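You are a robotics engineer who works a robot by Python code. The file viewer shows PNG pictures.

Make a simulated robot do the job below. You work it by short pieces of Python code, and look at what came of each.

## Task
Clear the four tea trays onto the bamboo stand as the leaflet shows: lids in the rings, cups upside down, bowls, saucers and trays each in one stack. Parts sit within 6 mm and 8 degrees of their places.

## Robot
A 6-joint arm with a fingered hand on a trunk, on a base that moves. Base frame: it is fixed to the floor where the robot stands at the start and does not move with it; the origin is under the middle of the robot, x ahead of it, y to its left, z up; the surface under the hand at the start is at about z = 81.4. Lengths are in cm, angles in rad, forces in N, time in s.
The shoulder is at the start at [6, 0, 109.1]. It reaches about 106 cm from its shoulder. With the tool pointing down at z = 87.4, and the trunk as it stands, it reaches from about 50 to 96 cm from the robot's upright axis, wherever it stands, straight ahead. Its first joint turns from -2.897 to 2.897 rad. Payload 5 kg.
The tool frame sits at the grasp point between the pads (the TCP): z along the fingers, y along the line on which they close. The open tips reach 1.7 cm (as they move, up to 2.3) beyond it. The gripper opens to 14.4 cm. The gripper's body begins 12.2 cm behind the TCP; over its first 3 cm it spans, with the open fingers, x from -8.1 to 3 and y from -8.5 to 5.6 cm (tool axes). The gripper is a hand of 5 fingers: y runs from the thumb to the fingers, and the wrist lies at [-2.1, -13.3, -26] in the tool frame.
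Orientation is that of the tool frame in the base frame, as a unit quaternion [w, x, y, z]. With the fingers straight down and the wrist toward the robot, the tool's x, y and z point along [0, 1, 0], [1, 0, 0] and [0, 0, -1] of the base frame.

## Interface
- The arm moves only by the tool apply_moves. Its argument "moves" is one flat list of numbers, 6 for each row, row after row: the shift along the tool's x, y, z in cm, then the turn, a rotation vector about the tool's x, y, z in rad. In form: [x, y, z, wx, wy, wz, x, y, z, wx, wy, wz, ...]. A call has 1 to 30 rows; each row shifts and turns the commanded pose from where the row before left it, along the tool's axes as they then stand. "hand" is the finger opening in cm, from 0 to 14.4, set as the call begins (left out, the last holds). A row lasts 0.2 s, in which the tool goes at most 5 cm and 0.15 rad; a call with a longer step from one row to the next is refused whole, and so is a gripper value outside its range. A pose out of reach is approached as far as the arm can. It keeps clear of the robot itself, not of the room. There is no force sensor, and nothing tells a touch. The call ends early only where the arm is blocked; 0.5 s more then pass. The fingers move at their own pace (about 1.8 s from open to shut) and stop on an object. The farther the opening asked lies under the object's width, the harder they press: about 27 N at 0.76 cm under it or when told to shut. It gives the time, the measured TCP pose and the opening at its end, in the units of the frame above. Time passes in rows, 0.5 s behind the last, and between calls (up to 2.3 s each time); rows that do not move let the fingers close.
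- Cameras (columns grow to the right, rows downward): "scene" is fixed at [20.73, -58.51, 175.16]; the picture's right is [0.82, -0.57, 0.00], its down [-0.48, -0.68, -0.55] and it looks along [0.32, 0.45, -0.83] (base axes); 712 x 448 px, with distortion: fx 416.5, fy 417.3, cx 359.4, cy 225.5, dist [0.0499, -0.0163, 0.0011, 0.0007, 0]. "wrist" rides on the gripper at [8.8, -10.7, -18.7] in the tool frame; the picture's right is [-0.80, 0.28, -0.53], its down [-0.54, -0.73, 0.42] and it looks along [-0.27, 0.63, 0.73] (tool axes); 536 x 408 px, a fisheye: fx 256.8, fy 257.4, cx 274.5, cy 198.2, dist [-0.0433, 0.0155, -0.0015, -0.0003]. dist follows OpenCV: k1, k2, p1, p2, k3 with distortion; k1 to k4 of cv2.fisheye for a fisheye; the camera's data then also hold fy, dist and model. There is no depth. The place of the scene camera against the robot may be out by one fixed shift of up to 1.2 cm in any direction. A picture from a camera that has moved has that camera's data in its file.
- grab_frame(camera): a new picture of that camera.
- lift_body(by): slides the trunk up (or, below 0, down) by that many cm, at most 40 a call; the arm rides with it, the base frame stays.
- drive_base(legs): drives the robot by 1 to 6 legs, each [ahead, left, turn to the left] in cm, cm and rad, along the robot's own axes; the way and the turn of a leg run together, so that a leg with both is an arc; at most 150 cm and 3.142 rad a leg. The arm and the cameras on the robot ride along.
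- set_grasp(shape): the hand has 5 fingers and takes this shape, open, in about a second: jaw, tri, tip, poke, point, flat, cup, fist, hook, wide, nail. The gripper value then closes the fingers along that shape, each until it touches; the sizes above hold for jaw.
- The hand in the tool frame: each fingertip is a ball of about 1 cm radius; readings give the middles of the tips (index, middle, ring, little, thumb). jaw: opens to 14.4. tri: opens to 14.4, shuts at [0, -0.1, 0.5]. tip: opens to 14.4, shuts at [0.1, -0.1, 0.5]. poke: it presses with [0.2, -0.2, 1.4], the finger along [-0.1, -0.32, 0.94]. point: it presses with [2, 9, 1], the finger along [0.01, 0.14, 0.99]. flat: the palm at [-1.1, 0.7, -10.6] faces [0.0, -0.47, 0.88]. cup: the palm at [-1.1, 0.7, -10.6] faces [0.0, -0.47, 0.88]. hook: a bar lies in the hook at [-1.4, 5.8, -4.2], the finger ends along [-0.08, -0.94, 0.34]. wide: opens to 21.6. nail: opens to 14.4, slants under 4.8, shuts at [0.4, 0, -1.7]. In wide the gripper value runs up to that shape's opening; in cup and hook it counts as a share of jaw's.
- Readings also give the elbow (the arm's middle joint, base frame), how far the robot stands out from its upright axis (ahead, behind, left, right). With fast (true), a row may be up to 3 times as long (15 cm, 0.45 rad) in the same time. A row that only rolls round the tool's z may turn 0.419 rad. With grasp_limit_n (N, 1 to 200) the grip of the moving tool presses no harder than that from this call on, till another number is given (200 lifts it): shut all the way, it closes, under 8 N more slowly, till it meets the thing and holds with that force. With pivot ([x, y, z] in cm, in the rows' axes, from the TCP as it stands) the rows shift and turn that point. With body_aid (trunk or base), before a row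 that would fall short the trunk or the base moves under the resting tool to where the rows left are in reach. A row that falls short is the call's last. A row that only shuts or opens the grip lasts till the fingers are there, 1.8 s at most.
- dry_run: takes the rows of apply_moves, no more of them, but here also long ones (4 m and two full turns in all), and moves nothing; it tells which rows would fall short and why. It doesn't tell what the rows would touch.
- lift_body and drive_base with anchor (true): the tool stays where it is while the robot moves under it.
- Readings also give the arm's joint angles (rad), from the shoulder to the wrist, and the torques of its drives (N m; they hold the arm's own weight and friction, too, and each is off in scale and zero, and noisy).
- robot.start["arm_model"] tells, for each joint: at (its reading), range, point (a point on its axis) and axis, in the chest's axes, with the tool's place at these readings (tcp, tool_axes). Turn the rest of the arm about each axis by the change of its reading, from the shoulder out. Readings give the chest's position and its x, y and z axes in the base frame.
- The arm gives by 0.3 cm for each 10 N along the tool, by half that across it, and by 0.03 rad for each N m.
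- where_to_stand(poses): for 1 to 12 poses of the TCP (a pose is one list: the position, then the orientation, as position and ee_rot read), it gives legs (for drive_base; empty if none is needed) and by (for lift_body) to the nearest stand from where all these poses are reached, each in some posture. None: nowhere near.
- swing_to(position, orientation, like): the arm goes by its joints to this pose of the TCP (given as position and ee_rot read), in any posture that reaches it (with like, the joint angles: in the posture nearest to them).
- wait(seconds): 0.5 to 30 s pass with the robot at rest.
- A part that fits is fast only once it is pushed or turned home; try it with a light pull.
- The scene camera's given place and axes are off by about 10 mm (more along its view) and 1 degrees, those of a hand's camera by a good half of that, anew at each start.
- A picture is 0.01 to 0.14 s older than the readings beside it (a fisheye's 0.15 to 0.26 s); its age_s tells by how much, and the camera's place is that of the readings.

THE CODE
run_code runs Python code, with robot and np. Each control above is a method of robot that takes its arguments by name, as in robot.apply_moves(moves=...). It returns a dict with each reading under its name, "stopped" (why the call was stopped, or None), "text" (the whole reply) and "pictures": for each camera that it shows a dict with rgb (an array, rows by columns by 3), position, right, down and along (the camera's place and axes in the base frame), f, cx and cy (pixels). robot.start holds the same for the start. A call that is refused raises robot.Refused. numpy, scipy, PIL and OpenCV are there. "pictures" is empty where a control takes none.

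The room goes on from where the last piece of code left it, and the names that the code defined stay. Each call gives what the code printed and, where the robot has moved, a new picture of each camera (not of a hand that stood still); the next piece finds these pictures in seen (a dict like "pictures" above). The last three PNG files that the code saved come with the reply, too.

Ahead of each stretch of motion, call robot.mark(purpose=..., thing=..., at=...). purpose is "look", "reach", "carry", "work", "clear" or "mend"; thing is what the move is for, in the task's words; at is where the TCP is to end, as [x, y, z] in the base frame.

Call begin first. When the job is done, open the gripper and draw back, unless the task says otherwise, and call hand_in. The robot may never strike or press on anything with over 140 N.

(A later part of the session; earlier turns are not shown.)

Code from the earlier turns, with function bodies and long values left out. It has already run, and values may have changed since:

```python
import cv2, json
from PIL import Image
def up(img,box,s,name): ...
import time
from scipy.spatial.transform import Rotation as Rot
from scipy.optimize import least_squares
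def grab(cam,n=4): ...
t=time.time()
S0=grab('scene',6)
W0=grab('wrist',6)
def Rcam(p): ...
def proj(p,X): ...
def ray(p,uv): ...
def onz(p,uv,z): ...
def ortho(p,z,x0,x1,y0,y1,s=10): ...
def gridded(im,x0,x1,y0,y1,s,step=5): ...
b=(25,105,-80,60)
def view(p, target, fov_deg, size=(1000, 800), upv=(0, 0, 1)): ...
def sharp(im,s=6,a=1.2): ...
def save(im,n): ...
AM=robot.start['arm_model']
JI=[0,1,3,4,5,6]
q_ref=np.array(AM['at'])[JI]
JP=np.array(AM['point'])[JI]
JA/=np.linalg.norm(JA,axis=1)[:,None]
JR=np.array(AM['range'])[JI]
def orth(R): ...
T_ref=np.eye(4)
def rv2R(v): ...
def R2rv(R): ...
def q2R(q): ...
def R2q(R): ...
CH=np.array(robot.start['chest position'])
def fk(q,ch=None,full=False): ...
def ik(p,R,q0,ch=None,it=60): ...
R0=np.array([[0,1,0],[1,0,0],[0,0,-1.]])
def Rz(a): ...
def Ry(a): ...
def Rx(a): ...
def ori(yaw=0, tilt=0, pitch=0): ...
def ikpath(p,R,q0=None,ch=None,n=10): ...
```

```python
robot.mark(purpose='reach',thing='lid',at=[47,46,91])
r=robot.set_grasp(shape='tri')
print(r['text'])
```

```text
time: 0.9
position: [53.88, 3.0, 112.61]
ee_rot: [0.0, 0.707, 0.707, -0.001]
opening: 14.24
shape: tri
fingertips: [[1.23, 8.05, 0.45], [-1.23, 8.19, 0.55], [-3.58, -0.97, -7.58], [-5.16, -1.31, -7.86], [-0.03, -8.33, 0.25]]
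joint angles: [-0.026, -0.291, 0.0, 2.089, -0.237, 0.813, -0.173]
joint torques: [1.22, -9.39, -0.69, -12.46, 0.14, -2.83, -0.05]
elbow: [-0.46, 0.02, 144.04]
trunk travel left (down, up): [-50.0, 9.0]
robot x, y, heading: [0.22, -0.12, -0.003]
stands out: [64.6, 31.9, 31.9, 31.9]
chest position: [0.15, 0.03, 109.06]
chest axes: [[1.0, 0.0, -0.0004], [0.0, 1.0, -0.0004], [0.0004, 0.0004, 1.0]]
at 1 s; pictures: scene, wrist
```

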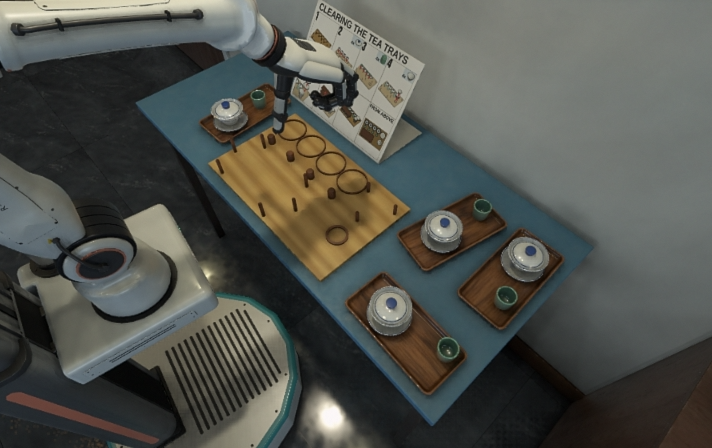

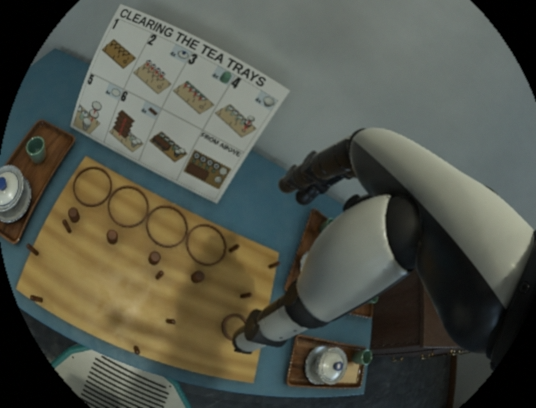

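```python
import pickle
CMD={'p':np.array([53.87,3.0,112.6]),'R':R0.copy()}
LAST={'r':r}
def curq():
    return np.array(LAST['r']['joint angles'])[JI]
def curch(): return np.array(LAST['r']['chest position'])
def dense(way,blend=4.0,start=None):
    P=[(CMD['p'] if start is None else start[0])]+[np.array(w[0],float) for w in way]
    Rs=[(CMD['R'] if start is None else start[1])]
    for w in way: Rs.append(Rs[-1] if w[1] is None else w[1])
    n=len(P)
    L=[max(np.linalg.norm(P[i+1]-P[i]),np.linalg.norm(R2rv(Rs[i+1]@Rs[i].T))*30,1e-6) for i in range(n-1)]
    def at(i,s): return P[i]+(P[i+1]-P[i])*s, rv2R(R2rv(Rs[i+1]@Rs[i].T)*s)@Rs[i]
    bl=[0]+[min(way[i-1][2] if len(way[i-1])>2 else blend,L[i-1]*.5,L[i]*.5) for i in range(1,n-1)]+[0]
    out=[]
    for i in range(n-1):
        a=bl[i]/L[i]; b=1-bl[i+1]/L[i]
        for s in np.linspace(a,b,max(2,int(L[i]*(b-a)*4))): out.append(at(i,s))
        if i<n-2 and bl[i+1]>0:
            c=bl[i+1]/L[i+1]
            for t in np.linspace(0,1,max(4,int(bl[i+1]*8)))[1:-1]:
                p1,R1=at(i,b+(1-b)*t); p2,R2=at(i+1,c*t)
                out.append((p1+(p2-p1)*t,rv2R(R2rv(R2@R1.T)*t)@R1))
    return out
def timed(D,v=4.0,acc=1.0,v0=None,v1=None):
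    ds=np.array([max(np.linalg.norm(D[i+1][0]-D[i][0]),np.linalg.norm(R2rv(D[i+1][1]@D[i][1].T))*31) for i in range(len(D)-1)])+1e-9
    s=np.r_[0,np.cumsum(ds)]; S=s[-1]
    a0=acc if v0 is None else v0; a1=acc if v1 is None else v1
    sg=np.linspace(0,S,600); sm=(sg[1:]+sg[:-1])/2
    vel=np.minimum(v,np.minimum(np.sqrt(2*a0*sm+(.3*a0)**2),np.sqrt(2*a1*(S-sm)+(.3*a1)**2)))
    t=np.r_[0,np.cumsum(np.diff(sg)/vel)]; N=max(1,int(np.ceil(t[-1])))
    out=[]
    for sk in np.interp(np.linspace(0,t[-1],N+1)[1:],t,sg):
        i=min(np.searchsorted(s,sk,side='right')-1,len(D)-2); f=min(1,(sk-s[i])/ds[i])
        out.append((D[i][0]+(D[i+1][0]-D[i][0])*f,rv2R(R2rv(D[i+1][1]@D[i][1].T)*f)@D[i][1]))
    return out
def torows(poses,start=None):
    p,R=(CMD['p'],CMD['R']) if start is None else start; rows=[]
    for pp,RR in poses:
        rows.append(np.r_[R.T@(pp-p),R2rv(R.T@RR)]); p,R=pp,RR
    return np.array(rows)
def check(poses,q=None,ch=None,verbose=True):
    q=curq() if q is None else q; ch=curch() if ch is None else ch; Q=[q]; E=[]
    for p,R in poses:
        q,e,sv=ik(p,R,q,ch); Q.append(q); E.append(e)
    Q=np.array(Q); dq=np.abs(np.diff(Q,axis=0)).max(0)
    marg=np.minimum(Q-JR[:,0],JR[:,1]-Q).min(0)
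    if verbose: print('rows',len(poses),'err %.3f'%max(E),'min|q5| %.2f'%np.abs(Q[:,4]).min(),'dq',dq,'margin',marg,'qend',Q[-1])
    return Q,max(E),dq,marg
def meas():
    r=LAST['r']; return np.array(r['position']),q2R(r['ee_rot'])
def status():
    r=LAST['r']; p,R=meas()
    print('t',r['time'],'pos',p,'err',p-CMD['p'],'roterr deg',np.degrees(R2rv(R@CMD['R'].T)),'open',r['opening'],'stopped',r['stopped'],'ch',r['chest position'])
    print('  tips',r['fingertips'],'q',r['joint angles'],'tau',r['joint torques'])
def send(poses,**kw):
    for i in range(0,len(poses),30):
        ch=poses[i:i+30]; rows=torows(ch)
        r=robot.apply_moves(moves=[float(x) for x in rows.ravel()],**kw)
        LAST['r']=r; CMD['p'],CMD['R']=ch[-1][0].copy(),ch[-1][1].copy()
        if r['stopped']:
            print('STOPPED',r['text']); status(); raise RuntimeError('stopped')
    status(); return r
def plan(way,v=4.0,acc=1.0,blend=4.0,v0=None,v1=None,start=None):
    return timed(dense(way,blend,start),v,acc,v0,v1)
def go(way,v=4.0,acc=1.0,blend=4.0,v0=None,v1=None,**kw):
    poses=plan(way,v,acc,blend,v0,v1)
    Q,e,dq,marg=check(poses)
    assert e<0.01 and dq.max()<0.35, 'bad path'
    return send(poses,**kw)
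def grip(w,n=1,**kw):
    return send([(CMD['p'].copy(),CMD['R'].copy())]*n,hand=w,**kw)
VIEWS={'S0':S0,'W0':W0}
def snap(name,n=3,scene=True):
    w=grab('wrist',n); w['state']={k:v for k,v in LAST['r'].items() if k!='pictures'}; VIEWS['W'+name]=w
    if scene:
        s=grab('scene',n); s['state']=w['state']; VIEWS['S'+name]=s
    return w
W0['state']={k:v for k,v in robot.start.items() if k!='pictures'}
S0['state']=W0['state']
# full approach to check
check(plan([((50,26,108),ori(0)),((47,46,101),ori(8)),((47,46,91),ori(8))]))
go([((50.5,25,107),ori(2))],hand=5.0)
snap('1')
```

```text
rows 17 err 0.000 min|q5| 0.71 dq [0.11 0.08 0.06 0.1  0.06 0.16] margin [1.88 1.17 0.44 1.77 1.98 1.64] qend [-0.98  0.38  1.9  -1.09  0.71  1.36]
rows 10 err 0.000 min|q5| 0.78 dq [0.1  0.03 0.01 0.09 0.01 0.15] margin [2.24 1.17 0.43 2.11 2.04 2.3 ] qend [-0.62 -0.14  2.1  -0.76  0.82  0.71]
t 4.0 pos [ 50.45  24.97 107.1 ] err [-0.05 -0.03  0.1 ] roterr deg [-0.08 -0.08 -0.06] open 4.92 stopped None ch [0.15, 0.08, 109.06]
  tips [[1.24, 3.45, 0.66], [-1.35, 3.43, 0.55], [-3.51, -0.97, -7.83], [-5.25, -1.23, -8.84], [-0.05, -3.63, 0.46]] q [-0.623, -0.147, 0.0, 2.094, -0.761, 0.824, 0.707] tau [1.21, -11.91, -0.36, -12.72, -0.86, -2.15, -0.18]
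at 4 s; pictures: scene, wrist
```

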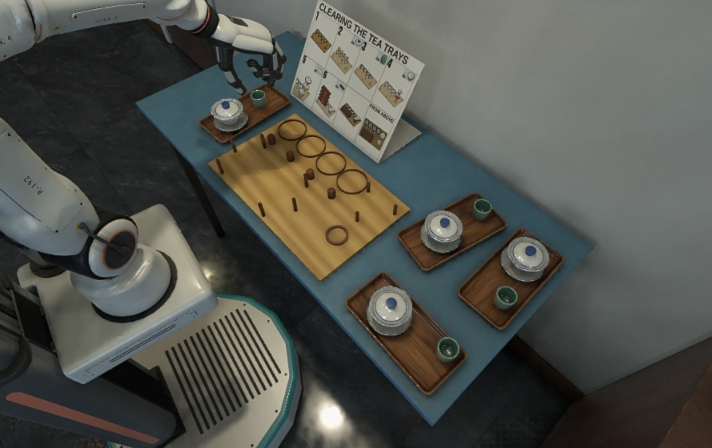

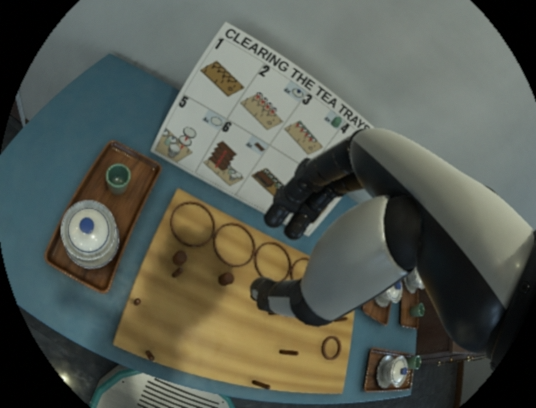

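```python
def tri(obs):
    A=np.zeros((3,3)); b=np.zeros(3)
    for p,uv in obs:
        v=ray(p,uv)[0]; M=np.eye(3)-np.outer(v,v); A+=M; b+=M@p['position']
    X=np.linalg.solve(A,b)
    return X,[np.round(proj(p,X)[0]-uv,1) for p,uv in obs]
def blue(p,uv,rad=10):
    im=p['f32']; u,v=int(uv[0]),int(uv[1])
    x0,y0=max(0,u-rad),max(0,v-rad)
    c=im[y0:v+rad+1,x0:u+rad+1]; m=(c[...,2]-(c[...,0]+c[...,1])/2)
    w=np.clip((m-0.3*m.max())/(0.4*m.max()),0,1)
    Y,X=np.mgrid[:c.shape[0],:c.shape[1]]
    return np.array([x0+(w*X).sum()/w.sum(),y0+(w*Y).sum()/w.sum()]),np.sqrt(w.sum()/np.pi)
o=[(VIEWS['S1'],(226,104)),(VIEWS['W0'],(4,182)),(VIEWS['W1'],(87,225))]
o=[(p,blue(p,uv)[0]) for p,uv in o]; print([x[1] for x in o])
print(tri(o)); print(tri(o[1:])); print(tri([o[0],o[2]]))
X=tri(o)[0]
go([((X[0],X[1]-2,99),ori(8))])
snap('2')
```

```text
[array([225.09, 100.56]), array([  2.06, 182.89]), array([ 86.33, 224.99])]
(array([45.72, 43.13, 93.2 ]), [array([4.6, 2. ]), array([-7.1, -2.8]), array([1.5, 3.3])])
(array([46.82, 45.03, 88.56]), [array([ 0.1, -0.2]), array([-0.1,  0.2])])
(array([45.18, 43.21, 94.39]), [array([ 1.6, -0.8]), array([-2.5,  3. ])])
rows 9 err 0.000 min|q5| 0.79 dq [0.06 0.06 0.02 0.04 0.01 0.08] margin [1.92 1.32 0.47 1.89 2.04 1.87] qend [-0.95  0.14  1.99 -0.97  0.79  1.13]
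t 6.3 pos [45.59 41.12 99.25] err [-0.13 -0.01  0.25] roterr deg [-0.16 -0.01 -0.13] open 4.92 stopped None ch [0.07, 0.19, 109.06]
  tips [[1.24, 3.45, 0.66], [-1.35, 3.43, 0.55], [-3.51, -0.97, -7.83], [-5.25, -1.23, -8.84], [-0.05, -3.63, 0.46]] q [-0.949, 0.136, 0.0, 1.99, -0.97, 0.799, 1.127] tau [0.72, -16.58, -0.58, -11.0, -1.02, -1.34, -0.06]
at 6 s; pictures: scene, wrist
```

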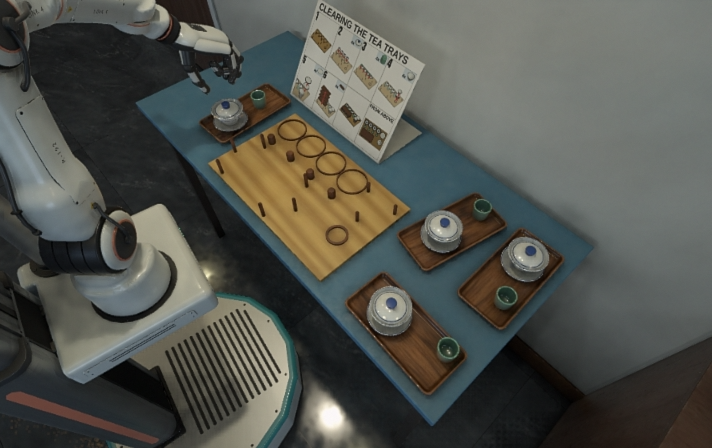

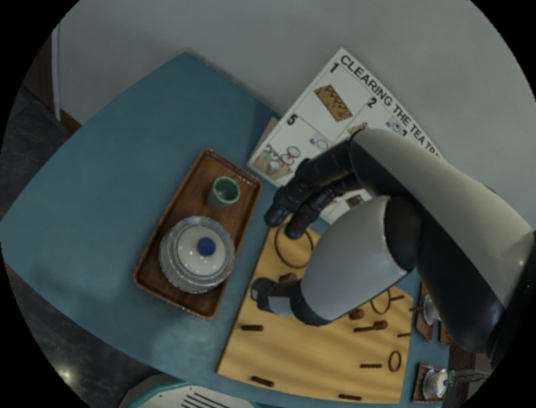

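```python
from scipy.ndimage import map_coordinates, gaussian_filter1d
def wo(c,r): return np.array([105-r/10,60-c/10])
wpts=dict(R1=(285,442),R2=(377,430),R3=(469,418),R4=(561,405),RB=(688,538),P1=(297,519),P2=(388,506),P3=(480,493),P4=(571,481),T1=(303,547),T2=(503,521),T3=(557,588),T4=(523,668),T5=(323,696),T6=(270,628),S1=(615,387),S2=(718,373),S3=(679,470),C1=(222,396),C2=(728,327),C3=(770,644),C4=(265,714))
spts=dict(R1=(251,451),R2=(345,438),R3=(440,426),R4=(535,414),RB=(663,551),P1=(262,528),P2=(356,516),P3=(450,503),P4=(545,491),T1=(270,557),T2=(475,531),T3=(530,600),T4=(495,681),T5=(289,707),T6=(234,638),S1=(590,397),S2=(696,384),S3=(656,480),C1=(188,404),C2=(709,337),C3=(752,658),C4=(230,728))
G={k:wo(*v) for k,v in wpts.items()}
G.update(zb=np.array([81.4]),hr=np.array([.3]),rr=np.array([4.4]),hB=np.array([.4]),rB=np.array([2.9]))
G['mount']=np.zeros(6); G['scn']=np.zeros(6); 
DV={}
def cam(name,G_=None):
    G_=G if G_ is None else G_
    p=VIEWS[name]; R=p.get('_R')
    if R is None: R=p['_R']=Rcam(p)
    pos=p['position']
    if name[0]=='W':
        m=G_['mount']+G_.get('d'+name,np.zeros(6))
    else: m=G_['scn']
    pos=pos+R.T@m[:3]; R2=(R.T@rv2R(np.radians(m[3:]))).T
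    q=dict(p); q['position']=pos; q['right'],q['down'],q['along']=R2
    return q
# init scene camera from the manual points
names=list(wpts)
uvS=proj(S0,np.array([np.r_[wo(*spts[k]),81.4] for k in names]))
def f(x):
    G['scn']=x; return np.r_[(proj(cam('S0'),np.array([np.r_[G[k],81.4] for k in names]))-uvS).ravel(),x/np.array([1.5]*3+[1]*3)*.3]
s=least_squares(f,np.zeros(6)); G['scn']=s.x; print(s.x,np.abs(s.fun).max())
def circ(c,z,r,t): return np.c_[c[0]+r*np.cos(t),c[1]+r*np.sin(t),np.full(len(t),z)]
ENT={}
for k in ['R1','R2','R3','R4']: ENT[k]=dict(fn=lambda g,t,k=k:circ(g[k],g['zb'][0]+g['hr'][0],g['rr'][0],t),t=np.linspace(0,2*np.pi,40,endpoint=False),kind='ridge',w=.25)
ENT['RB']=dict(fn=lambda g,t:circ(g['RB'],g['zb'][0]+g['hB'][0],g['rB'][0],t),t=np.linspace(0,2*np.pi,28,endpoint=False),kind='ridge',w=.35)
def vl(k): return lambda g,t:np.c_[np.full(len(t),g[k][0]),np.full(len(t),g[k][1]),g['zb'][0]+t]
for k in ['T1','T2','T3','T4','T5','T6']: ENT[k]=dict(fn=vl(k),t=np.linspace(.6,4.0,8),kind='ridge',w=.45)
for k in ['S1','S2','S3']: ENT[k]=dict(fn=vl(k),t=np.linspace(.6,2.6,6),kind='ridge',w=.45)
for k in ['P1','P2','P3','P4']: ENT[k]=dict(fn=vl(k),t=np.linspace(.5,2.,4),kind='ridge',w=1.15)
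def seg(a,b): return lambda g,t:np.c_[g[a][None]+(g[b]-g[a])[None]*t[:,None],np.full(len(t),g['zb'][0])]
for a,b in [('C1','C2'),('C2','C3'),('C3','C4'),('C4','C1')]: ENT[a+b]=dict(fn=seg(a,b),t=np.linspace(.03,.97,24),kind='bedge')
def overlay(name,box=None,s=3,ents=None,obs=None,extra=None,gain=1.0):
    p=cam(name); img=np.clip(p['f32']*gain,0,255).astype(np.uint8)
    x0,y0,x1,y1=box if box is not None else (0,0,img.shape[1],img.shape[0])
    x0=max(0,int(x0));y0=max(0,int(y0));x1=int(x1);y1=int(y1)
    im=cv2.resize(img[y0:y1,x0:x1],None,fx=s,fy=s,interpolation=cv2.INTER_CUBIC)
    def T(uv): return (((uv-[x0,y0])+.5)*s-.5)
    for k in (ENT if ents is None else ents):
        e=ENT[k]; uv=T(proj(p,e['fn'](G,e['t'])))
        for u in uv: cv2.circle(im,tuple(np.round(u).astype(int).tolist()),1,(0,255,255),-1)
    for o in (obs or []):
        if o['view']==name:
            for u in T(o['uv']): cv2.circle(im,tuple(np.round(u).astype(int).tolist()),1,(255,0,0),-1)
    for X in (extra or []):
        col=(255,0,255)
        if isinstance(X,tuple): X,col=X
        for u in T(proj(p,X)): cv2.circle(im,tuple(np.round(u).astype(int).tolist()),1,col,-1)
    return im
save(overlay('S2',(190,90,430,290),5),'a.png')
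save(overlay('W1',(90,170,400,408),4),'b.png')
save(overlay('W2',(180,190,450,408),4),'c.png')
```

```text
[ 1.21 -0.21  0.87 -0.63  0.51 -0.41] 1.0516842738368268
at 6 s; pictures: a.png, b.png, c.png
```

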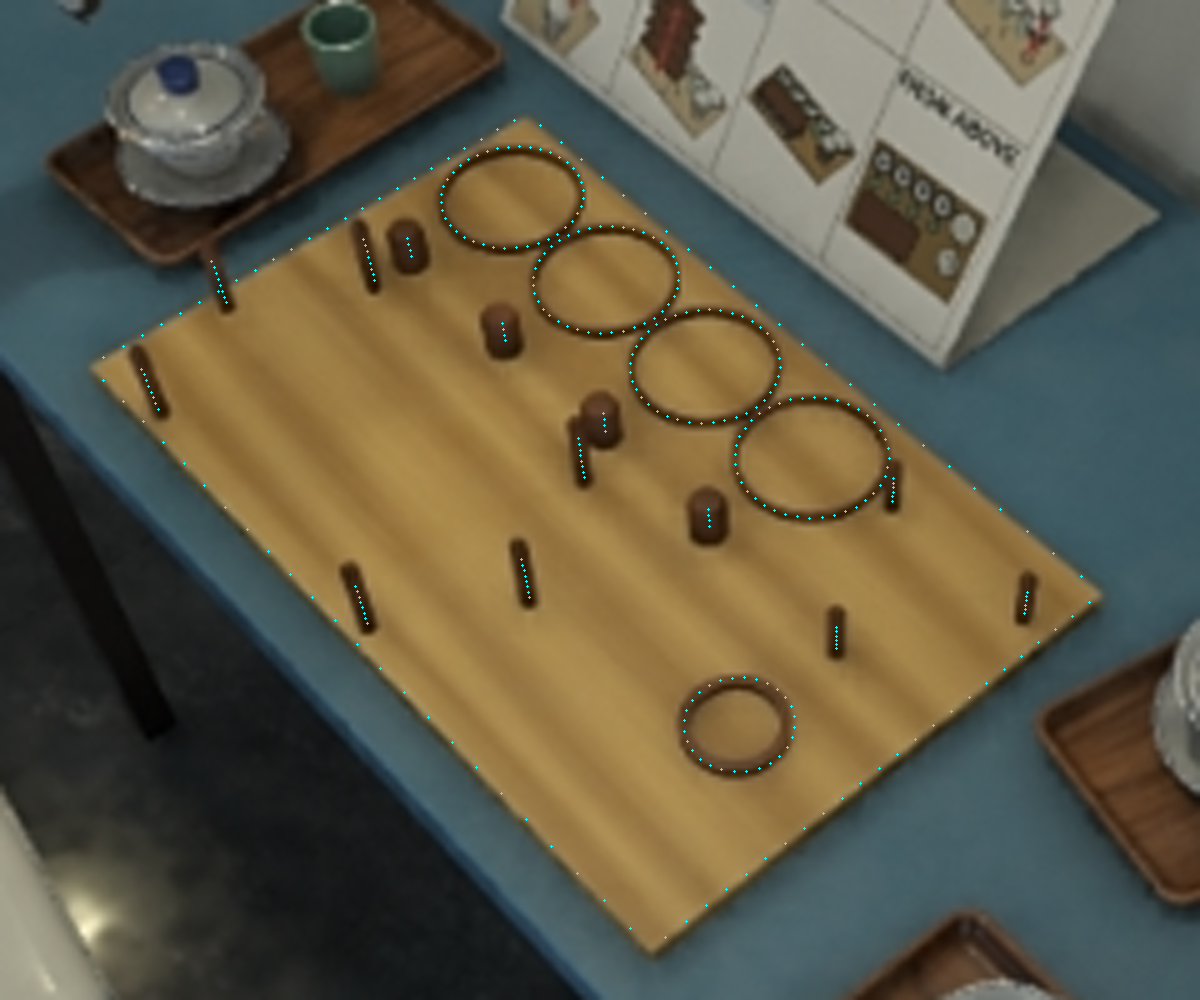

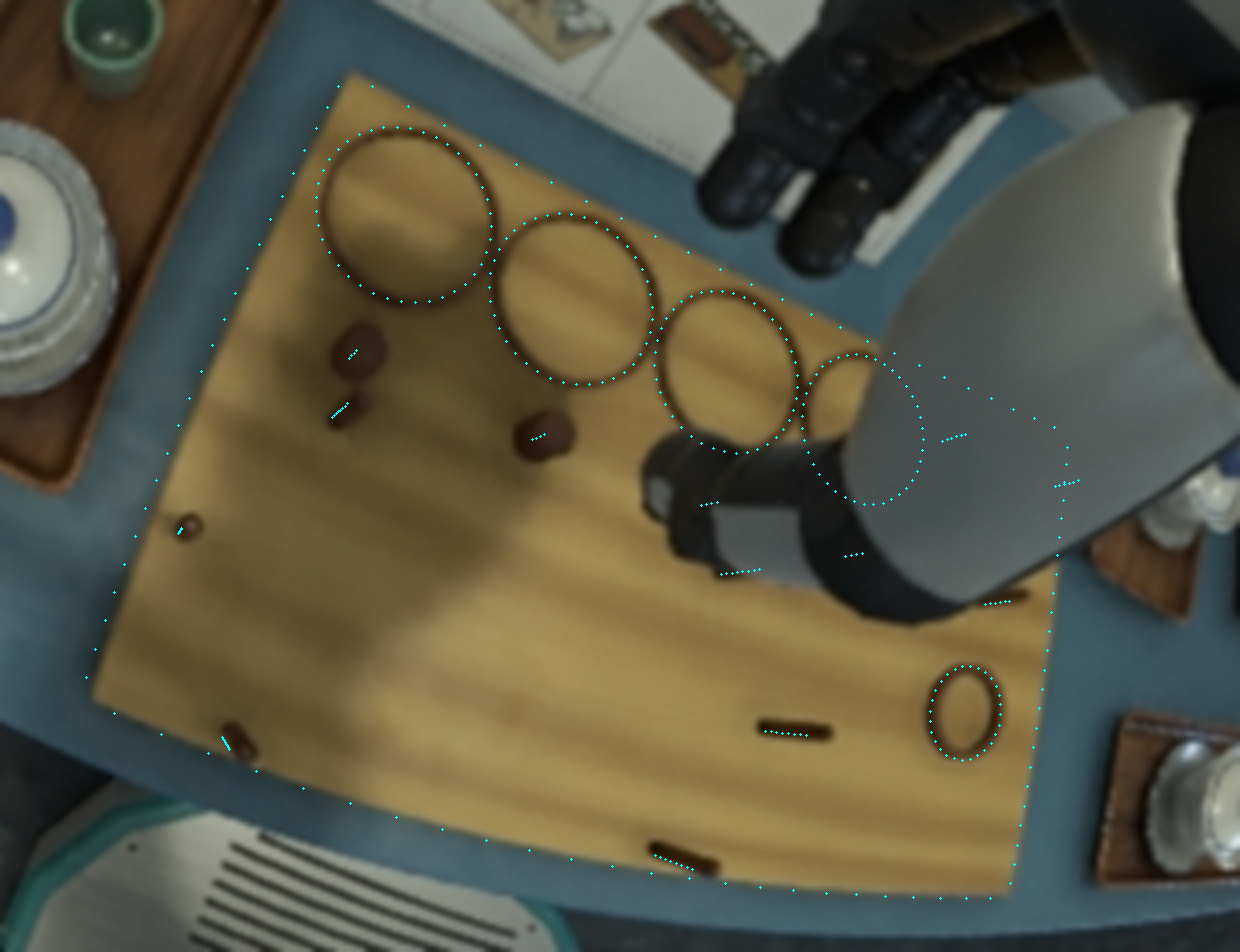

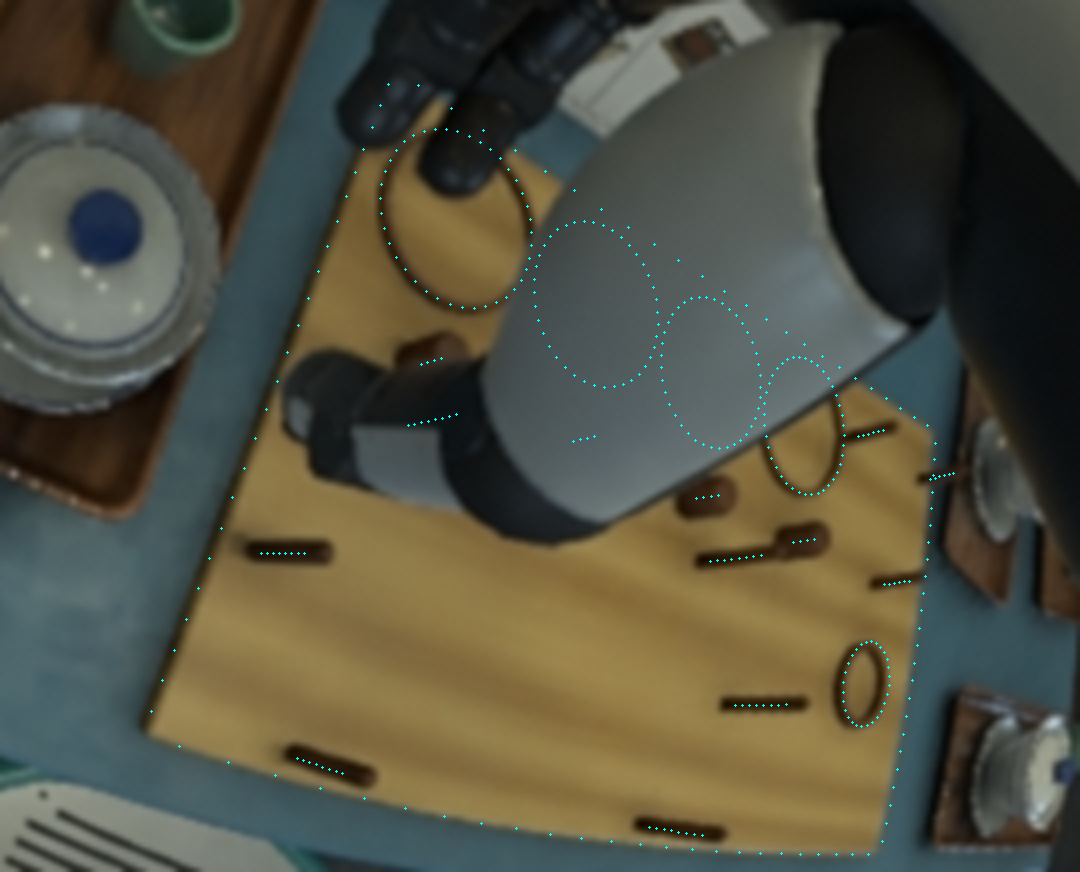

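```python
def samp(img,uv):
    sh=uv.shape[:-1]; u=uv.reshape(-1,2)
    return np.stack([map_coordinates(img[...,c],[u[:,1],u[:,0]],order=1,mode='nearest') for c in range(3)],-1).reshape(sh+(3,))
def isbam(c):
    return (c[...,0]>62)&(c[...,1]/np.maximum(c[...,0],1)>.70)&(c[...,1]/np.maximum(c[...,0],1)<.93)&(c[...,2]/np.maximum(c[...,0],1)<.62)
def istab(c): return (c[...,2]>c[...,0]*1.2)&(c[...,1]>c[...,0]*1.12)&(c[...,2]>45)
def tangent(p,e,g,t):
    X=e['fn'](g,t); uv=proj(p,X); d=proj(p,e['fn'](g,t+1e-3))-uv
    d/=np.linalg.norm(d,axis=1)[:,None]+1e-12
    return X,uv,np.c_[-d[:,1],d[:,0]]
def measure(view,k,sr=3.0):
    p=cam(view); e=ENT[k]; img=p['f32']; H,W=img.shape[:2]
    X,uv,nr=tangent(p,e,G,e['t']); T=[];U=[];N=[]
    dist=np.linalg.norm(X-p['position'],axis=1); ppc=p['f']/dist
    for i in range(len(uv)):
        if not(4<uv[i,0]<W-5 and 4<uv[i,1]<H-5): continue
        if view[0]=='W' and np.hypot(uv[i,0]-p['cx'],uv[i,1]-p['cy'])>262: continue
        if e['kind']=='ridge':
            hw=e['w']*ppc[i]; L=hw+sr+3.5
            s=np.arange(-L,L+.01,.25); c=samp(img,uv[i]+s[:,None]*nr[i]); I=c[:,0]
            Is=gaussian_filter1d(I,max(hw*2,2)); m=np.abs(s)<=sr
            j=np.where(m)[0][np.argmin(Is[m])]
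            if abs(s[j])>sr-.3: continue
            o=int((hw+2.6)*4); a,b=max(j-o,0),min(j+o,len(s)-1)
            if not(isbam(c[a]) and isbam(c[b])): continue
            if abs(I[a]-I[b])>.25*max(I[a],I[b]): continue
            bg=np.linspace(I[a],I[b],b-a+1); dk=1-I[a:b+1]/bg
            if dk.max()<.22 or c[j,0]<c[j,2]*1.15: continue
            th=.5*min(dk.max(),.45); w=np.clip((dk-th*.6)/(th*.8),0,1)
            off=(w*s[a:b+1]).sum()/w.sum()
        elif e['kind']=='bedge':
            # only edges whose side face is hidden
            cen=np.r_[(G['C1']+G['C3'])/2,G['zb'][0]]; dirn=e['fn'](G,np.array([1.]))[0]-e['fn'](G,np.array([0.]))[0]
            out=np.cross(dirn,[0,0,1.]); out*=np.sign(out@(X[i]-cen))/np.linalg.norm(out)
            if out@(p['position']-X[i])>1: continue
            n=nr[i]*np.sign((proj(p,X[i]+out*.1)[0]-uv[i])@nr[i]); L=sr+3.5
            s=np.arange(-L,L+.01,.25); c=samp(img,uv[i]+s[:,None]*n); I=c[:,0]
            g=-gaussian_filter1d(I,3,order=1); m=np.abs(s)<=sr; j=np.where(m)[0][np.argmax(g[m])]
            if abs(s[j])>sr-.3: continue
            a,b=max(j-11,0),min(j+11,len(s)-1)
            if not(isbam(c[a]) and istab(c[b])): continue
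            gg=np.clip(g[a:b+1]-.4*g[j],0,None); off=(gg*s[a:b+1]).sum()/gg.sum()*(n@nr[i])
        T.append(e['t'][i]);U.append(uv[i]+off*nr[i]);N.append(nr[i])
    if not T: return None
    return dict(view=view,ent=k,t=np.array(T),uv=np.array(U),n=np.array(N),sig=.35)
PRI={'mount':np.array([.5]*3+[.6]*3),'scn':np.array([1.5]*3+[1.]*3)}
PRI0={'hr':(.3,.2),'hB':(.4,.3),'zb':(81.4,.5)}
DSIG=np.array([.06]*3+[.12]*3)
def solve(obs,free,pts=(),verbose=True):
    for k in free:
        if k not in G and k[0]=='d': G[k]=np.zeros(6)
    sizes=[len(G[k]) for k in free]; x0=np.concatenate([G[k] for k in free]); off=np.r_[0,np.cumsum(sizes)]
    views=sorted(set(o['view'] for o in obs)|set(o['view'] for o in pts))
    def un(x):
        g=dict(G)
        for i,k in enumerate(free): g[k]=x[off[i]:off[i+1]]
        return g
    byv={v:[o for o in obs if o['view']==v] for v in views}
    cat={v:(np.concatenate([o['uv'] for o in byv[v]]),np.concatenate([o['n'] for o in byv[v]]),np.concatenate([np.full(len(o['t']),o['sig']) for o in byv[v]])) for v in views if byv[v]}
    def res(x):
        g=un(x); out=[]; C={v:cam(v,g) for v in views}
        for v in cat:
            X=np.concatenate([ENT[o['ent']]['fn'](g,o['t']) for o in byv[v]])
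            u,n,sg=cat[v]; e=((proj(C[v],X)-u)*n).sum(1)/sg
            out.append(np.sign(e)*np.sqrt(2*(np.sqrt(1+e*e)-1)))
        for o in pts: out.append((proj(C[o['view']],o['fn'](g))[0]-o['uv'])/o['sig'])
        for k in free:
            if k in PRI: out.append(g[k]/PRI[k])
            elif k[0]=='d': out.append(g[k]/DSIG)
            elif k in PRI0: out.append((g[k]-PRI0[k][0])/PRI0[k][1])
            else: out.append((g[k]-G[k])/3)
        return np.concatenate(out)
    s=least_squares(res,x0,method='lm'); g=un(s.x)
    for k in free: G[k]=g[k].copy()
    sd=np.sqrt(np.diag(np.linalg.inv(s.jac.T@s.jac))); SD={k:sd[off[i]:off[i+1]] for i,k in enumerate(free)}
    if verbose:
        for v in cat:
            X=np.concatenate([ENT[o['ent']]['fn'](G,o['t']) for o in byv[v]]); u,n,sg=cat[v]; e=((proj(cam(v),X)-u)*n).sum(1)
            print(v,len(e),'rms %.2f'%np.sqrt(np.mean(e**2)),end='; ')
        print()
    return SD
BOARD=list(ENT)
geo=list(wpts)+['zb','hr','rr','hB','rB']
for it,sr in enumerate([5,3,2,2]):
    OBS=[o for v in ['S2','W0','W1','W2'] for k in BOARD for o in [measure(v,k,sr)] if o]
    SD=solve(OBS,geo+['mount','scn','dW0','dW1','dW2'])
for k in SD: print(k,G[k],SD[k])
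MN_p=np.array([8.8,-10.7,-18.7])
def toolpose(view):
    st=VIEWS[view]['state']; return np.array(st['position']),q2R(st['ee_rot'])
def ballpts(p,c,r=1.0,n=30):
    a=c-p['position']; a/=np.linalg.norm(a); u=np.cross(a,[0,0,1.]); u/=np.linalg.norm(u); v=np.cross(a,u); t=np.linspace(0,2*np.pi,n,endpoint=False)
    return c+r*(np.cos(t)[:,None]*u+np.sin(t)[:,None]*v)
def tips(view):
    p,R=toolpose(view); return np.array(VIEWS[view]['state']['fingertips'])@R.T+p
ex=[ballpts(cam('W2'),c) for c in tips('W2')]
save(overlay('W2',(200,170,350,330),7,obs=OBS,extra=ex,gain=1.8),'a.png')
ex=[ballpts(cam('S2'),c,n=14) for c in tips('S2')]
save(overlay('S2',(170,30,290,150),8,obs=OBS,extra=ex,gain=1.5),'b.png')
save(overlay('W1',(90,170,400,408),4,obs=OBS),'c.png')
```

```text
S2 244 rms 0.44; W0 290 rms 0.29; W1 224 rms 0.50; W2 152 rms 0.22; 
S2 259 rms 0.31; W0 303 rms 0.23; W1 225 rms 0.27; W2 154 rms 0.12; 
S2 257 rms 0.28; W0 301 rms 0.18; W1 223 rms 0.22; W2 154 rms 0.12; 
S2 257 rms 0.28; W0 301 rms 0.18; W1 223 rms 0.22; W2 154 rms 0.12; 
R1 [60.16 30.83] [0.4 0.4]
R2 [61.37 21.71] [0.4 0.4]
R3 [62.6  12.56] [0.41 0.4 ]
R4 [63.83  3.44] [0.41 0.4 ]
RB [50.46 -9.2 ] [0.4  0.39]
P1 [52.64 29.88] [0.39 0.39]
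P2 [53.9  20.87] [0.4 0.4]
P3 [54.58 11.52] [0.4  0.39]
P4 [56.32  2.42] [0.4  0.39]
T1 [49.73 29.14] [0.39 0.39]
T2 [52.38  9.28] [0.39 0.38]
T3 [45.65  3.86] [0.38 0.38]
T4 [37.75  7.3 ] [0.38 0.38]
T5 [35.1  27.12] [0.37 0.38]
T6 [41.79 32.63] [0.38 0.38]
S1 [65.54 -1.84] [0.42 0.41]
S2 [ 67.08 -12.19] [0.43 0.42]
S3 [57.48 -8.25] [0.41 0.4 ]
C1 [64.87 37.18] [0.42 0.41]
C2 [ 71.71 -13.37] [0.45 0.43]
C3 [ 39.91 -17.71] [0.4  0.39]
C4 [33.16 32.89] [0.37 0.37]
zb [81.46] [0.36]
hr [0.27] [0.04]
rr [4.31] [0.01]
hB [0.29] [0.05]
rB [2.64] [0.01]
mount [ 0.04  0.2  -0.22 -0.51  0.17 -0.12] [0.37 0.38 0.36 0.19 0.12 0.15]
scn [ 0.79  0.79  0.99 -0.38  0.62 -0.36] [0.47 0.47 0.49 0.15 0.15 0.19]
dW0 [ 0.02 -0.    0.01  0.04  0.06 -0.07] [0.06 0.06 0.05 0.09 0.09 0.08]
dW1 [-0.03 -0.02 -0.08 -0.07 -0.12  0.07] [0.05 0.05 0.04 0.08 0.08 0.07]
dW2 [ 0.01  0.03  0.06  0.01  0.07 -0.01] [0.06 0.05 0.05 0.08 0.09 0.08]
at 6 s; pictures: a.png, b.png, c.png
```

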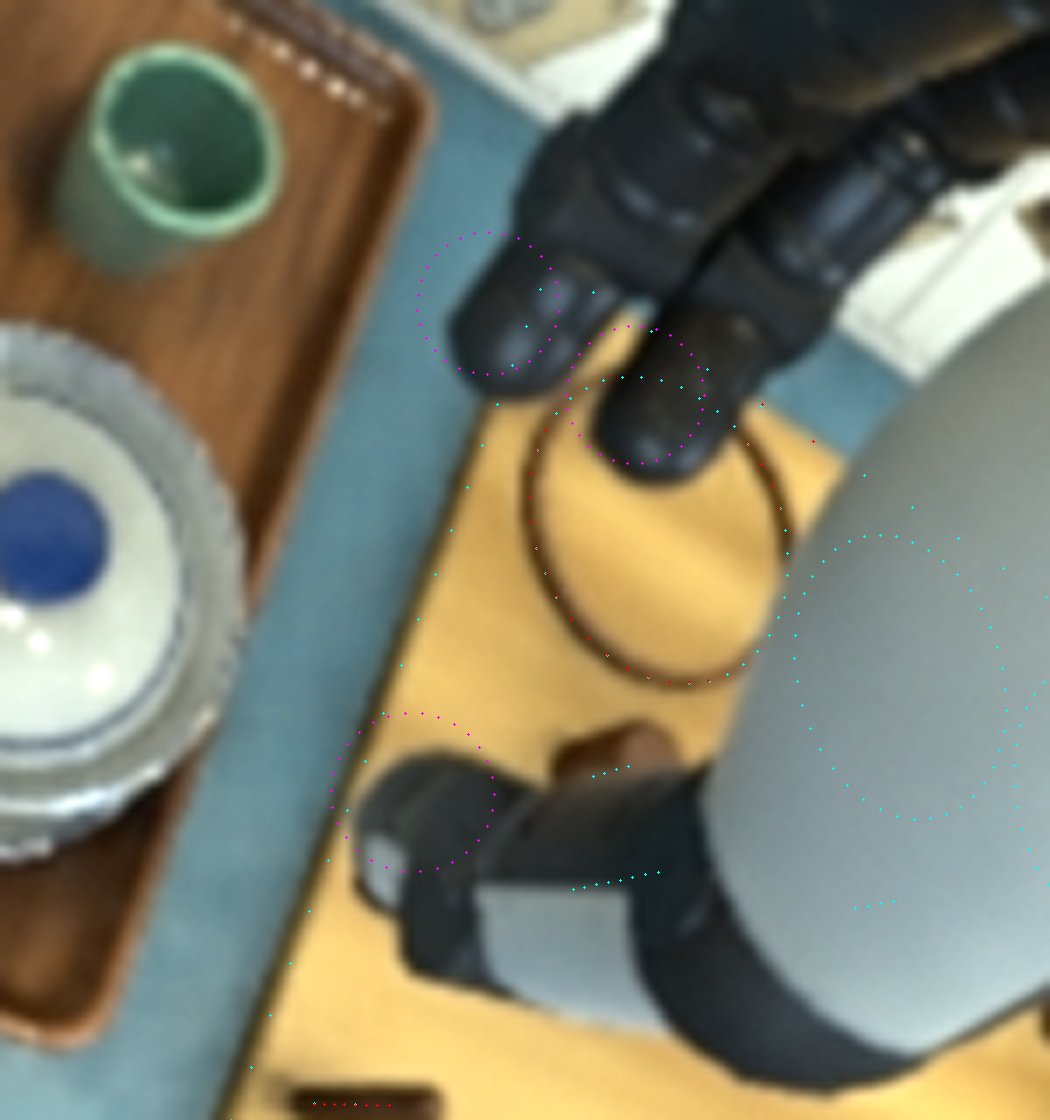

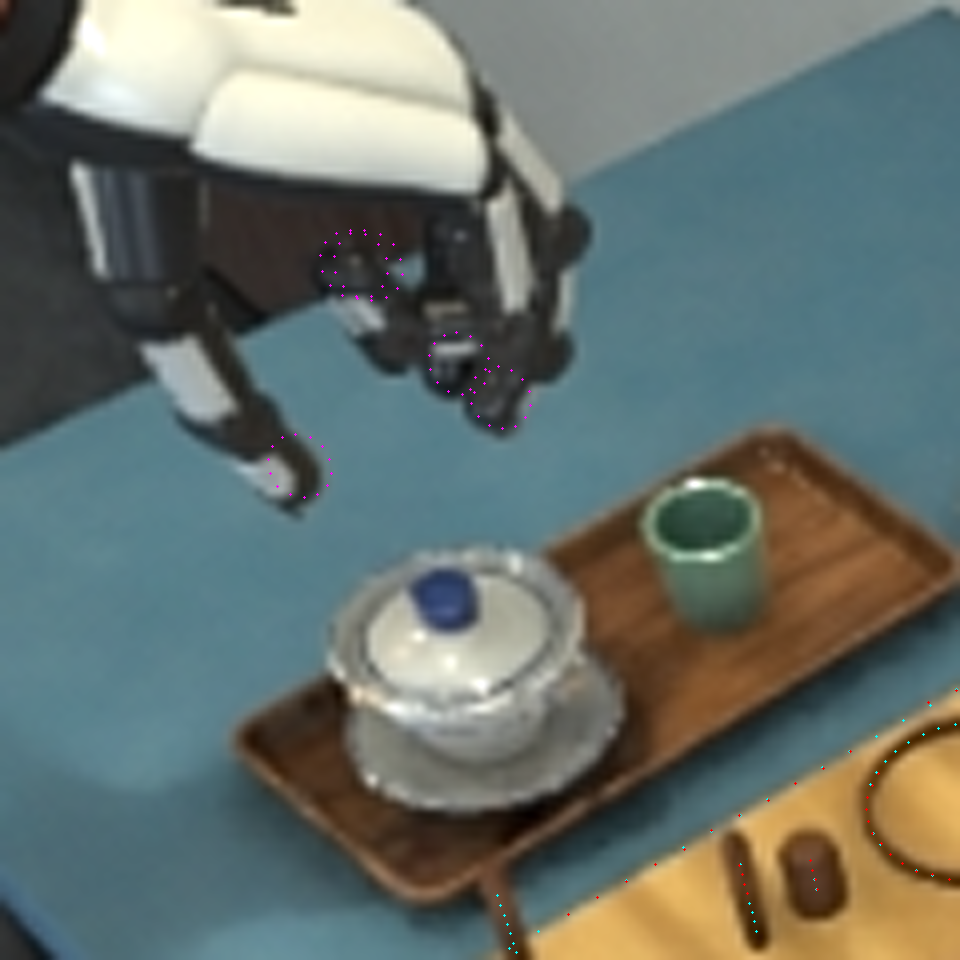

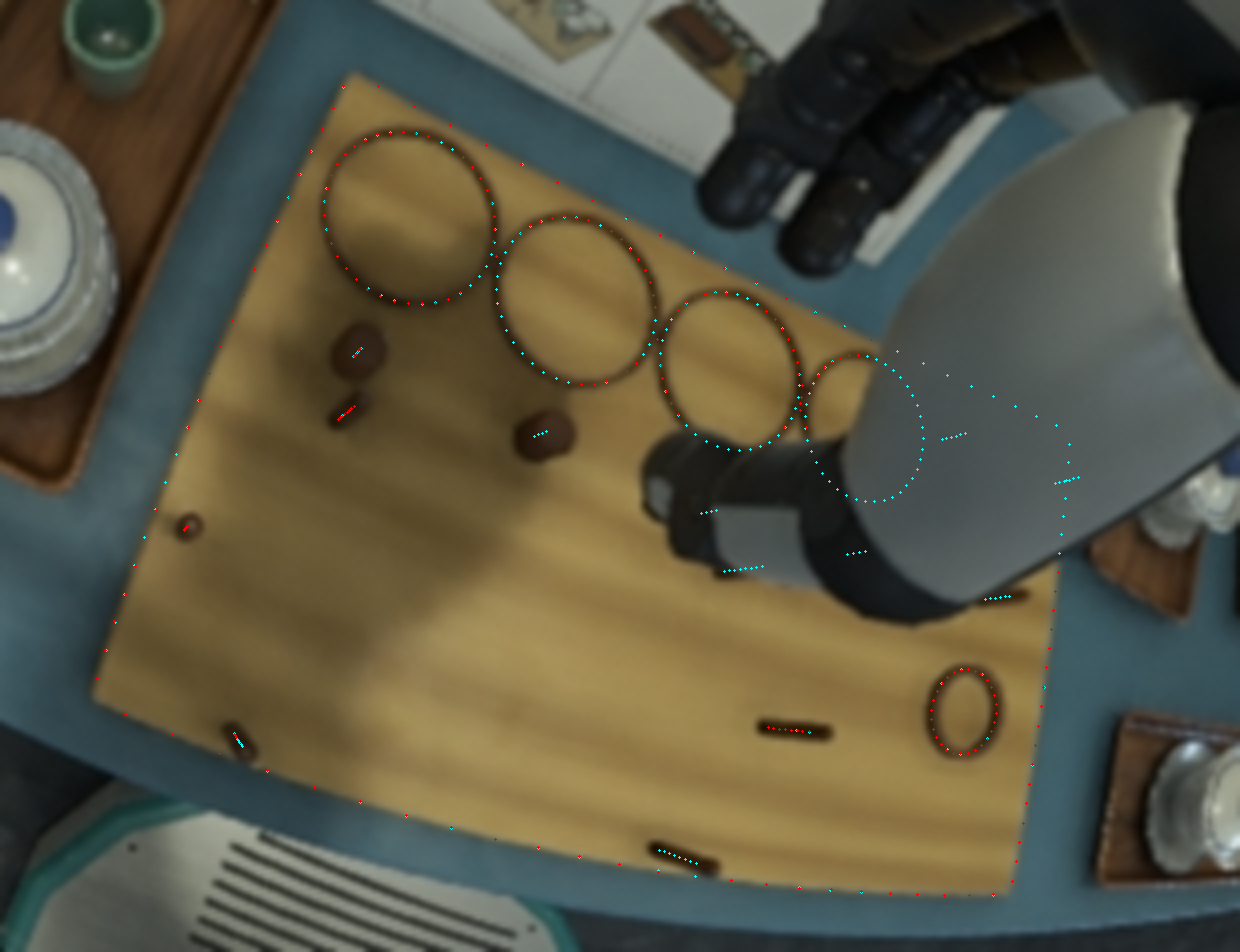

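```python
def unz(uv,box,s): return np.array(box[:2])+(np.array(uv,float)+.5)/s-.5
PTS=[]
def tipobs(view,i,uv,sig):
    X=tips(view)[i]; return dict(view=view,fn=lambda g,X=X:X,uv=np.array(uv),sig=sig)
for i,uv in [(0,(513,335)),(1,(660,425)),(4,(435,830))]: PTS.append(tipobs('W2',i,unz(uv,(200,170),7),1.0))
for i,uv in [(0,(452,372)),(1,(496,405)),(4,(290,482))]: PTS.append(tipobs('S2',i,unz(uv,(170,30),8),1.0))
# board frame: rectangle and regular peg row
SD=solve(OBS,geo+['mount','scn','dW0','dW1','dW2'],PTS)
for k in SD: print(k,G[k],SD[k])
ub=G['R4']-G['R1']; ub/=np.linalg.norm(ub); vb=np.array([-ub[1],ub[0]]); cb=(G['C1']+G['C2']+G['C3']+G['C4'])/4
print('yaw',np.degrees(np.arctan2(vb[1],vb[0])))
for k in wpts: print(k,np.array([(G[k]-cb)@ub,(G[k]-cb)@vb]))
def crop(view,X,rad_cm,size=600,extra=None,gain=1.3,ents=[],obs=None):
    p=cam(view); uv=proj(p,X)[0]; rp=rad_cm*p['f']/np.linalg.norm(np.array(X)-p['position'])*1.1
    s=size/(2*rp)
    U,V=np.meshgrid((np.arange(size)-size/2)/s+uv[0],(np.arange(size)-size/2)/s+uv[1])
    im=cv2.remap(np.clip(p['f32']*gain,0,255).astype(np.uint8),U.astype(np.float32),V.astype(np.float32),cv2.INTER_CUBIC)
    ex=list(extra or [])+[(ENT[k]['fn'](G,ENT[k]['t']),(0,255,255)) for k in ents]
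    for Xe in ex:
        col=(255,0,255)
        if isinstance(Xe,tuple): Xe,col=Xe
        for u in (proj(p,Xe)-uv)*s+size/2:
            if np.abs(u).max()<5000: cv2.circle(im,tuple(np.round(u).astype(int).tolist()),1,col,-1)
    for o in (obs or []):
        if o['view']==view:
            for u in (o['uv']-uv)*s+size/2: cv2.circle(im,tuple(np.round(u).astype(int).tolist()),1,(255,0,0),-1)
    cv2.putText(im,view,(5,20),0,.6,(255,255,0),1)
    return im
def mosaic(ims,nc=2):
    while len(ims)%nc: ims=ims+[np.zeros_like(ims[0])]
    return np.vstack([np.hstack(ims[i:i+nc]) for i in range(0,len(ims),nc)])
o=[('S2',(226,104)),('W1',(87,225)),('W2',(206,246))]
o=[(cam(v),blue(VIEWS[v],uv,14)) for v,uv in o]; print([x[1] for x in o])
X,e=tri([(p,b[0]) for p,b in o]); print(X,e)
save(mosaic([crop(v,X-[0,0,3],7,650,[X[None]]) for v in ['S2','W0','W1','W2']]),'a.png')
```

```text
S2 257 rms 0.28; W0 301 rms 0.18; W1 223 rms 0.22; W2 154 rms 0.12; 
R1 [60.5  31.29] [0.11 0.09]
R2 [61.71 22.16] [0.13 0.1 ]
R3 [62.95 13.  ] [0.15 0.11]
R4 [64.19  3.87] [0.17 0.13]
RB [50.81 -8.8 ] [0.18 0.16]
P1 [52.96 30.33] [0.11 0.08]
P2 [54.24 21.31] [0.15 0.14]
P3 [54.93 11.96] [0.15 0.11]
P4 [56.68  2.85] [0.16 0.13]
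T1 [50.05 29.59] [0.1  0.08]
T2 [52.72  9.71] [0.14 0.11]
T3 [45.99  4.28] [0.15 0.14]
T4 [38.08  7.71] [0.15 0.14]
T5 [35.4  27.55] [0.11 0.12]
T6 [42.1  33.08] [0.1  0.08]
S1 [65.91 -1.41] [0.19 0.15]
S2 [ 67.47 -11.77] [0.21 0.18]
S3 [57.85 -7.83] [0.19 0.16]
C1 [65.21 37.66] [0.13 0.1 ]
C2 [ 72.1  -12.95] [0.24 0.2 ]
C3 [ 40.26 -17.32] [0.21 0.2 ]
C4 [33.46 33.34] [0.11 0.09]
zb [81.3] [0.14]
hr [0.26] [0.04]
rr [4.31] [0.01]
hB [0.28] [0.05]
rB [2.65] [0.01]
mount [-0.26 -0.22 -0.05 -0.48  0.15 -0.15] [0.08 0.09 0.15 0.19 0.11 0.14]
scn [ 0.93  0.36  1.27 -0.41  0.57 -0.39] [0.37 0.32 0.39 0.15 0.15 0.17]
dW0 [ 0.02 -0.    0.01  0.04  0.06 -0.07] [0.06 0.06 0.05 0.09 0.09 0.08]
dW1 [-0.03 -0.02 -0.08 -0.07 -0.13  0.07] [0.05 0.05 0.04 0.08 0.08 0.07]
dW2 [ 0.01  0.02  0.07  0.02  0.08 -0.01] [0.06 0.05 0.05 0.08 0.09 0.08]
yaw 7.681258929429296
R1 [-19.89  10.49]
R2 [-10.67  10.48]
R3 [-1.44 10.48]
R4 [ 7.78 10.49]
RB [18.55 -4.46]
P1 [-19.94   2.9 ]
P2 [-10.84   2.96]
P3 [-1.47  2.39]
P4 [7.79 2.9 ]
T1 [-19.6   -0.09]
T2 [ 0.46 -0.1 ]
T3 [ 4.95 -7.49]
T4 [  0.49 -14.88]
T5 [-19.54 -14.88]
T6 [-24.11  -7.5 ]
S1 [13.25 11.49]
S2 [23.72 11.64]
S3 [18.54  2.64]
C1 [-25.57  16.01]
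C2 [25.51 16.08]
C3 [ 25.59 -16.06]
C4 [-25.53 -16.03]
[(array([224.43,  95.89]), np.float32(8.044159)), (array([ 86.33, 224.99]), np.float32(6.853173)), (array([205.91, 246.75]), np.float32(8.61304))]
[46.45 45.25 90.24] [array([-1.7,  2.6]), array([-2. , -3.2]), array([ 5.4, -3.1])]
at 6 s; pictures: a.png
```

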